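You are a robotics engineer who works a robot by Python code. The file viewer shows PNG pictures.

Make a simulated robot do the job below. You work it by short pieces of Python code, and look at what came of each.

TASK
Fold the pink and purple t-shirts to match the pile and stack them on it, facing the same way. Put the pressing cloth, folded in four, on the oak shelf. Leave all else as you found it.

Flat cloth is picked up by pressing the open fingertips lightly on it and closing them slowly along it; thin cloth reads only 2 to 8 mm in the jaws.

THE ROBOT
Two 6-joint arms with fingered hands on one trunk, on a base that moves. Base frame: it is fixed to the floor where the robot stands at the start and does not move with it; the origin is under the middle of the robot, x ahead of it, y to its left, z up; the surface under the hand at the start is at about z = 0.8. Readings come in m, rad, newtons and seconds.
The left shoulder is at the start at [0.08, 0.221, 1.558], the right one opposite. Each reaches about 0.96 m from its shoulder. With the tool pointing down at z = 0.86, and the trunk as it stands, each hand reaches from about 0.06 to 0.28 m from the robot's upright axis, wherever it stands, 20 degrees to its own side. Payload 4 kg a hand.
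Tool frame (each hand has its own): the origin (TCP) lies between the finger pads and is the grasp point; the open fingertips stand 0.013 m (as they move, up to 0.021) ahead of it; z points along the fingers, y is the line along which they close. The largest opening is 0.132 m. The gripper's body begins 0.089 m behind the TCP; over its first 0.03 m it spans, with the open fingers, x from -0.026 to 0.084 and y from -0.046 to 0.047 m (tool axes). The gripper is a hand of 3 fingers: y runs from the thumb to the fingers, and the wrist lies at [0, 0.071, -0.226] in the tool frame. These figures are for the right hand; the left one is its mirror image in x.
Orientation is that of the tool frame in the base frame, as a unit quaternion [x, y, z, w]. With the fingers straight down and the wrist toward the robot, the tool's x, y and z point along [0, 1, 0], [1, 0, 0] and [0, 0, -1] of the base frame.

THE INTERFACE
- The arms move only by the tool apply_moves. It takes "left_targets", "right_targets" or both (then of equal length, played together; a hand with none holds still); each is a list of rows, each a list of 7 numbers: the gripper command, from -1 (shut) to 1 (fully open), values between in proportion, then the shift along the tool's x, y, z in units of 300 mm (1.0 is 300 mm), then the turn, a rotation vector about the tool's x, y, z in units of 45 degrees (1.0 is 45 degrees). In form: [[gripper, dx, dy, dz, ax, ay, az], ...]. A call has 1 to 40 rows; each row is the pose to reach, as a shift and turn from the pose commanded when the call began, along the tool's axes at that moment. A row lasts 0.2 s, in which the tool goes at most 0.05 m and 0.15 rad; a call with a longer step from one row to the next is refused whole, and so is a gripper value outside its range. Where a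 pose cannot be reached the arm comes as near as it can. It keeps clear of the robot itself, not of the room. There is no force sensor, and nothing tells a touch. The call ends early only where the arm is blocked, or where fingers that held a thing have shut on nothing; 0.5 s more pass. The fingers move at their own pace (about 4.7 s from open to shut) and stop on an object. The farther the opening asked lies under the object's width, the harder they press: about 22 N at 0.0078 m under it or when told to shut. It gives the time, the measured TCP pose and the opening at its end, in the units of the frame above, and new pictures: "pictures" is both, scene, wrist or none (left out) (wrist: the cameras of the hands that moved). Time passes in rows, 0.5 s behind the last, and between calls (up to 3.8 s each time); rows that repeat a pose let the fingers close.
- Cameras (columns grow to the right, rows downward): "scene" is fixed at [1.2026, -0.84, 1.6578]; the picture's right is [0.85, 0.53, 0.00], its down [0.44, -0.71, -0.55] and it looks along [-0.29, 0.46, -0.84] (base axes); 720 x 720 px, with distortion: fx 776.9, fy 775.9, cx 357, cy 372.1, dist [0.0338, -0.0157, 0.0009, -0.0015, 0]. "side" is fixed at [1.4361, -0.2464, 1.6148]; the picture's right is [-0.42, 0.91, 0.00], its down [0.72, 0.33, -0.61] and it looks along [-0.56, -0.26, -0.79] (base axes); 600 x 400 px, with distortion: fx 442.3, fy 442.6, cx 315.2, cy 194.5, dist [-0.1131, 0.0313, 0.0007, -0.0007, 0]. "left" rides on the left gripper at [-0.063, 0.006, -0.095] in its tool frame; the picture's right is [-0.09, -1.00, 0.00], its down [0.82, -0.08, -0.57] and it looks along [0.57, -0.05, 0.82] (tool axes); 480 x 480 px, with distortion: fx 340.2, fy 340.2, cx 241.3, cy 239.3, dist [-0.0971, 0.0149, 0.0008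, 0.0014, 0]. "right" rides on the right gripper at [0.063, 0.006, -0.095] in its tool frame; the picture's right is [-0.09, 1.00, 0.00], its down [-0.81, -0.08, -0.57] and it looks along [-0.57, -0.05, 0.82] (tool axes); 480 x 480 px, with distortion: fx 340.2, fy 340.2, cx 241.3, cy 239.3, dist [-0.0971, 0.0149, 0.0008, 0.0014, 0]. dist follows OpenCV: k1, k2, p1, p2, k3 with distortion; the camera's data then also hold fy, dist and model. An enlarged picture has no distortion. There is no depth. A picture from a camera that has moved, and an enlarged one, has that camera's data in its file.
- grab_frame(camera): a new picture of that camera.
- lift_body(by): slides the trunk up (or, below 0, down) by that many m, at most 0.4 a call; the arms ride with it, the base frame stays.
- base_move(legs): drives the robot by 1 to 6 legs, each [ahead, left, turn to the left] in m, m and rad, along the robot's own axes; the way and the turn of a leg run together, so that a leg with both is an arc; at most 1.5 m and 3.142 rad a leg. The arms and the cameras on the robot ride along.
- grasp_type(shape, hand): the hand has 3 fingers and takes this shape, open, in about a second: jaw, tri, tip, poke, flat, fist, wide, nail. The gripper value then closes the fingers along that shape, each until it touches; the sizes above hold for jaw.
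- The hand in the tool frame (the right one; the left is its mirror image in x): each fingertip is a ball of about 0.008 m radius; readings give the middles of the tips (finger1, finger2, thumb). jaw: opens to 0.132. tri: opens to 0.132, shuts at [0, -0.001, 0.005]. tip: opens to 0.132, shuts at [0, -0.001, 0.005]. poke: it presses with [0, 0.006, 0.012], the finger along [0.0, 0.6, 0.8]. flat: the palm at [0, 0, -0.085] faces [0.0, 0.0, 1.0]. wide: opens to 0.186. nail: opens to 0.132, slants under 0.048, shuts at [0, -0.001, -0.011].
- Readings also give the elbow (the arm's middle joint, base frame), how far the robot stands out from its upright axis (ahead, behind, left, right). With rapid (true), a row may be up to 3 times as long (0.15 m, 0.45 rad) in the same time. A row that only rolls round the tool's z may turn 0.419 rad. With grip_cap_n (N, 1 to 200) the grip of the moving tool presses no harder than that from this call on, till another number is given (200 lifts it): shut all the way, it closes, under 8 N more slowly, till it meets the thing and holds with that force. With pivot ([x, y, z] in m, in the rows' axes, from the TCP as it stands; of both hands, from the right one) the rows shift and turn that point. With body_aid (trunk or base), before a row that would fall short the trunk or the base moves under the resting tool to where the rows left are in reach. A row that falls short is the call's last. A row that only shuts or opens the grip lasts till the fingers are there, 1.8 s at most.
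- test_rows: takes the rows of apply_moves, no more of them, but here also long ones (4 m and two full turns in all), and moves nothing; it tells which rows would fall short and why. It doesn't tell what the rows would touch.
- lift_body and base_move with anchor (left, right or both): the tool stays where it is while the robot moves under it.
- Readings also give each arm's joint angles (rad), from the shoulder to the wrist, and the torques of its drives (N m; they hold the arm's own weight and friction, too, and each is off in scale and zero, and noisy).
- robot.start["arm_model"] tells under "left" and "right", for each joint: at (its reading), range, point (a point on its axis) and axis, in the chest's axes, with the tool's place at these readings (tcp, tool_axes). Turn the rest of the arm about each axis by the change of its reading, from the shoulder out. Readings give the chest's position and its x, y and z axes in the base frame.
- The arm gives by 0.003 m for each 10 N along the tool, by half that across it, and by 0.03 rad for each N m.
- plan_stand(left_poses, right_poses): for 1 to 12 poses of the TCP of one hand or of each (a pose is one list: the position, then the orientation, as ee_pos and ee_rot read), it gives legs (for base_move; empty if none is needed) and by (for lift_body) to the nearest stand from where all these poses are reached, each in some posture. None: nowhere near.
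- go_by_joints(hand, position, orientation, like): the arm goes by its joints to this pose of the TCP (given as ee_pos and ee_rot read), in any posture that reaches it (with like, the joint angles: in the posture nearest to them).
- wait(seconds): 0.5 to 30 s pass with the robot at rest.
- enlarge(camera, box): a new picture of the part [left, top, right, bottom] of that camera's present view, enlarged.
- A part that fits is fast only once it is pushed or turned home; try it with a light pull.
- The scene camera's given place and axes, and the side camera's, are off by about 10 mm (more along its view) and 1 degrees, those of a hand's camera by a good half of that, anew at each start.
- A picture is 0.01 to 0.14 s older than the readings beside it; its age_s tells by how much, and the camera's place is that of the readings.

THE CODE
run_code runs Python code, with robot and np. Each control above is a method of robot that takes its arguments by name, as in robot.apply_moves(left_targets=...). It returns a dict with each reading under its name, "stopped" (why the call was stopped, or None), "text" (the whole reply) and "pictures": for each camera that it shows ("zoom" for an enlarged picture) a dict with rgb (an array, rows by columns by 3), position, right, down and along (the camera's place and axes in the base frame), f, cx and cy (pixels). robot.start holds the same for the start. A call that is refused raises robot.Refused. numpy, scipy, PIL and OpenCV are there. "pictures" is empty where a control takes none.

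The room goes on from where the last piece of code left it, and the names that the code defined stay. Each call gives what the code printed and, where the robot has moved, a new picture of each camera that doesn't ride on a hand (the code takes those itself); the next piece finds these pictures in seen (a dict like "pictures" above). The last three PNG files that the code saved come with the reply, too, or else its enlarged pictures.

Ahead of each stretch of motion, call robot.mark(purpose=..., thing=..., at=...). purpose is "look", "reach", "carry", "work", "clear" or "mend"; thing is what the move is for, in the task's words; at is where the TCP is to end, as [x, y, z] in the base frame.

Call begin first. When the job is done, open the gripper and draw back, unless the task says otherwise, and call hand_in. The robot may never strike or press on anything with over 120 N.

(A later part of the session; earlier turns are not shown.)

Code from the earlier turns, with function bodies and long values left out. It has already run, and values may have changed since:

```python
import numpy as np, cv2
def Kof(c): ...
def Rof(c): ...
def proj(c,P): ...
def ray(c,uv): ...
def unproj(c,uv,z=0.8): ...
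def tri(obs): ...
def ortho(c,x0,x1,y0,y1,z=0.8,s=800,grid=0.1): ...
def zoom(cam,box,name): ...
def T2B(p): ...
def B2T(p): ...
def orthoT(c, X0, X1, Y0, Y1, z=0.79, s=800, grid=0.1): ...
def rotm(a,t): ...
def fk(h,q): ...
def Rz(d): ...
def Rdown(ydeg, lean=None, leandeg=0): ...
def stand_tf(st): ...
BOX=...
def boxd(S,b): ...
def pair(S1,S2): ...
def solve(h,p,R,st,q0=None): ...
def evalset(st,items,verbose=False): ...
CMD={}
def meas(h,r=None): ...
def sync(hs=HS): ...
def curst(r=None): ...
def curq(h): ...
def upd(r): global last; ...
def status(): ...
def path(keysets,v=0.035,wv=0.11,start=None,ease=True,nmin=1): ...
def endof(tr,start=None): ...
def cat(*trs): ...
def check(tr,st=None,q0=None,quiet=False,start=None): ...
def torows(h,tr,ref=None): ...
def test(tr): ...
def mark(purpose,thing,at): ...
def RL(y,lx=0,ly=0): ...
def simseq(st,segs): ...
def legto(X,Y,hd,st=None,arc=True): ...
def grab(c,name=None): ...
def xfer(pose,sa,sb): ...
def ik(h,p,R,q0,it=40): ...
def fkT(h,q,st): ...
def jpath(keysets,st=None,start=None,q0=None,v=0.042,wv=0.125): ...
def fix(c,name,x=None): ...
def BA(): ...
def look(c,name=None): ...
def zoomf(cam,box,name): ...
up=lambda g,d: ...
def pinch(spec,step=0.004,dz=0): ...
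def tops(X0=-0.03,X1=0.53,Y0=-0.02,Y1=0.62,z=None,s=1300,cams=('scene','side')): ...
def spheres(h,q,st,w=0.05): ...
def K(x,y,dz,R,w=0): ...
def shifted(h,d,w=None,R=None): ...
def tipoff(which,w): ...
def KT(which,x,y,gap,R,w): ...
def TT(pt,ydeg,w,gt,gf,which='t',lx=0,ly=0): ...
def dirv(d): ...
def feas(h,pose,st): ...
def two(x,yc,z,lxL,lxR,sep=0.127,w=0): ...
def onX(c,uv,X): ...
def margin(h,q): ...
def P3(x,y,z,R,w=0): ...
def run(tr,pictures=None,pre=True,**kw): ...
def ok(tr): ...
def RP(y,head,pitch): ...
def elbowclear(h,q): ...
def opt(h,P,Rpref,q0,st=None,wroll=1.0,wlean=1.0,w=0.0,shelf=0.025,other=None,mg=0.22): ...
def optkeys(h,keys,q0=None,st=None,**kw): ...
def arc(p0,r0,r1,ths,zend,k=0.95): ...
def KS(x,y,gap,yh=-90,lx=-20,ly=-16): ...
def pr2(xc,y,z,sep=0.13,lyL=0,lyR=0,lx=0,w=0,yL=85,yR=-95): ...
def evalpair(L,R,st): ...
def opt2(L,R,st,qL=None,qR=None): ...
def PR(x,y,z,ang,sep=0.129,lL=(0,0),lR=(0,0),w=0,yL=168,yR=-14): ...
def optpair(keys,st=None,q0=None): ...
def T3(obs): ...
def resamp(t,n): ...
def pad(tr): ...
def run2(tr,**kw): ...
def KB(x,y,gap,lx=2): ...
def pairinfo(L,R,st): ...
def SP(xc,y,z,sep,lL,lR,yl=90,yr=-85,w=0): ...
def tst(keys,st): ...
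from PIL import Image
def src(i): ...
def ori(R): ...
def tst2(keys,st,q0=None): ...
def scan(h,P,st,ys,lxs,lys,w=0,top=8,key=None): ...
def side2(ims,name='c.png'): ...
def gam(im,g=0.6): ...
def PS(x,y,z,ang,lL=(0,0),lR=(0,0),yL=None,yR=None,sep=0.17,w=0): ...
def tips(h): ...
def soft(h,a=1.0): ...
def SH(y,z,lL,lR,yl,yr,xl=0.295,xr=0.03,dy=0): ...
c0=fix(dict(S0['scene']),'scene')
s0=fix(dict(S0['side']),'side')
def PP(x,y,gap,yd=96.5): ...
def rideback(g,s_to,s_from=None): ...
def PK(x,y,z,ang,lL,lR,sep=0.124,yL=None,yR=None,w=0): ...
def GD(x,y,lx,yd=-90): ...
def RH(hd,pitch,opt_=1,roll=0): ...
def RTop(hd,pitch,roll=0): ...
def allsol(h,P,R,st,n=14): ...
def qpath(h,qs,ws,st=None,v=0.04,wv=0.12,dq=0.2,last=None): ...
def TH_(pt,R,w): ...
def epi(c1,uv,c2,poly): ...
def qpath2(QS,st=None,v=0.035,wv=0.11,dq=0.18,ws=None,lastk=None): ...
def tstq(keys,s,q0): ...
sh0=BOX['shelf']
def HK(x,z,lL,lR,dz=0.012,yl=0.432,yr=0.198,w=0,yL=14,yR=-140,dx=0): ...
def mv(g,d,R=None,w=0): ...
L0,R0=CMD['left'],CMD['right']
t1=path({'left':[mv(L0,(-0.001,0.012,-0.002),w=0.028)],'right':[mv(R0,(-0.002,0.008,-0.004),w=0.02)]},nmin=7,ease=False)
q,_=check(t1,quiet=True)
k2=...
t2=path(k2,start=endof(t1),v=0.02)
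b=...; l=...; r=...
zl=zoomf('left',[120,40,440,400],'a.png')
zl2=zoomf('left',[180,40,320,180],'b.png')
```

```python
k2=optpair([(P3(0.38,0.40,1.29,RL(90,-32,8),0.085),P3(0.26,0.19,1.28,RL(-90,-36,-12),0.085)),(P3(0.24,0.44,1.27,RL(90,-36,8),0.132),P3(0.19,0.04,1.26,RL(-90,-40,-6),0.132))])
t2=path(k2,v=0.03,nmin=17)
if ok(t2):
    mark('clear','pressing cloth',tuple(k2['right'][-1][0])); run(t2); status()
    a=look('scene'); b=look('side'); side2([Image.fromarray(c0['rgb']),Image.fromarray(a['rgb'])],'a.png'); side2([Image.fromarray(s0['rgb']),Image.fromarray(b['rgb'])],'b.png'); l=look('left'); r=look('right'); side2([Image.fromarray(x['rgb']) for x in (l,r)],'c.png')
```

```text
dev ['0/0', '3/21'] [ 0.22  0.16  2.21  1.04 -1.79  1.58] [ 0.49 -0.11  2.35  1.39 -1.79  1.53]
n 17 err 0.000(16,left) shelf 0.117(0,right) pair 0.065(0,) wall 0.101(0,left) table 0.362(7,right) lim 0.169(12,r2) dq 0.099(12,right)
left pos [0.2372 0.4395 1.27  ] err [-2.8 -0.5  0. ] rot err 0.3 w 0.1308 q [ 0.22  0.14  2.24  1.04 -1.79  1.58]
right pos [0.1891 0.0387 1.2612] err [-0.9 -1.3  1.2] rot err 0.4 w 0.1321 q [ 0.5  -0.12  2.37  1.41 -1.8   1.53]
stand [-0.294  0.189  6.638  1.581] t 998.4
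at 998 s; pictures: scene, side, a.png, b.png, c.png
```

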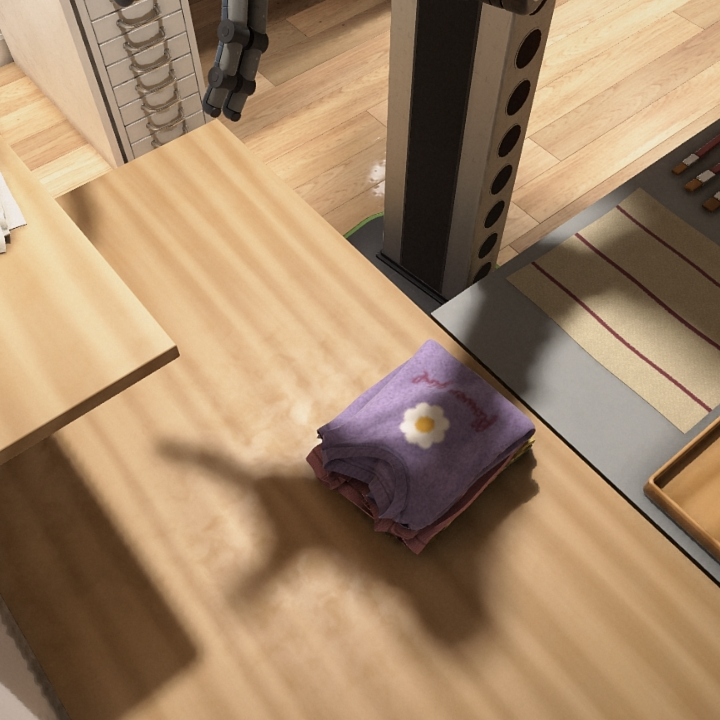

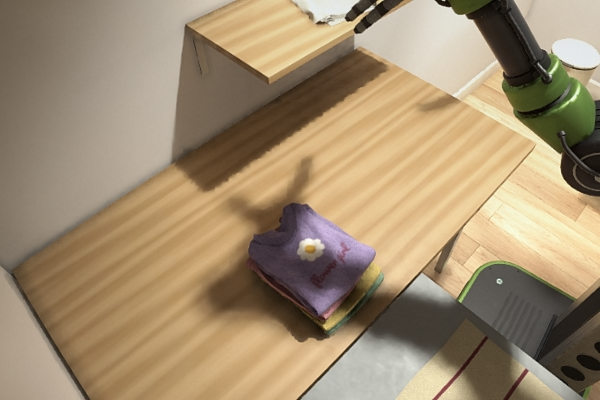

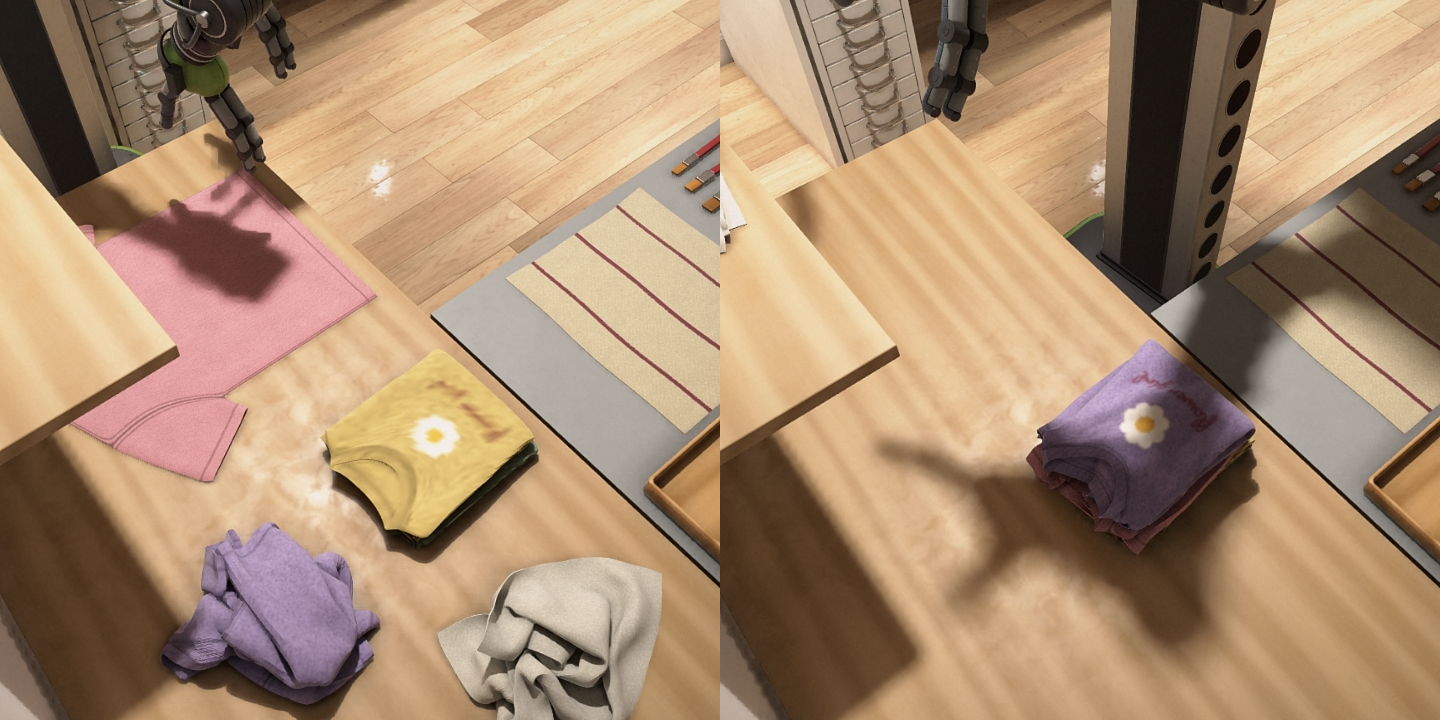

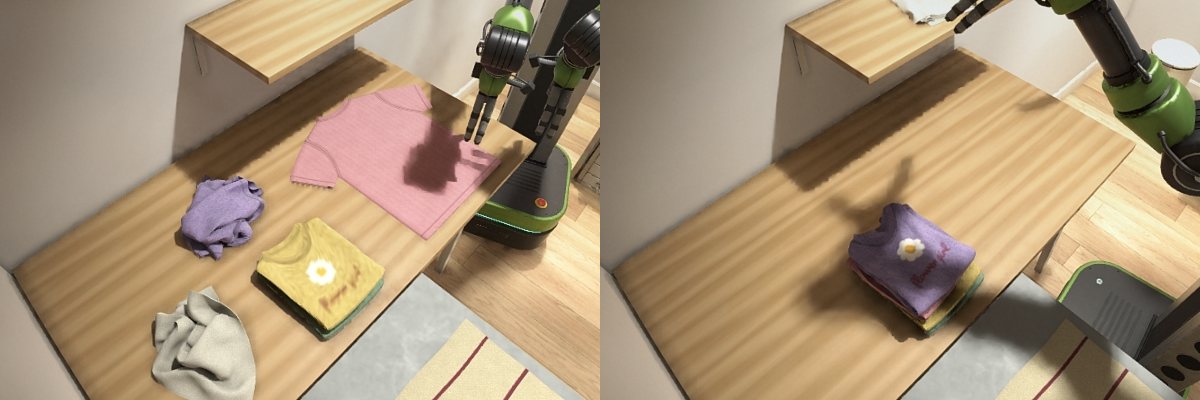

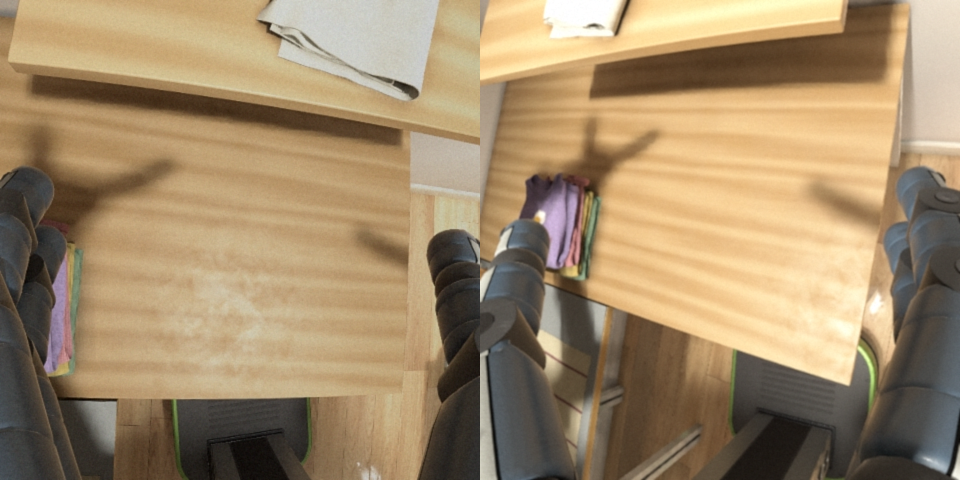

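Request:
hand_in()

```text
Handed in.
```

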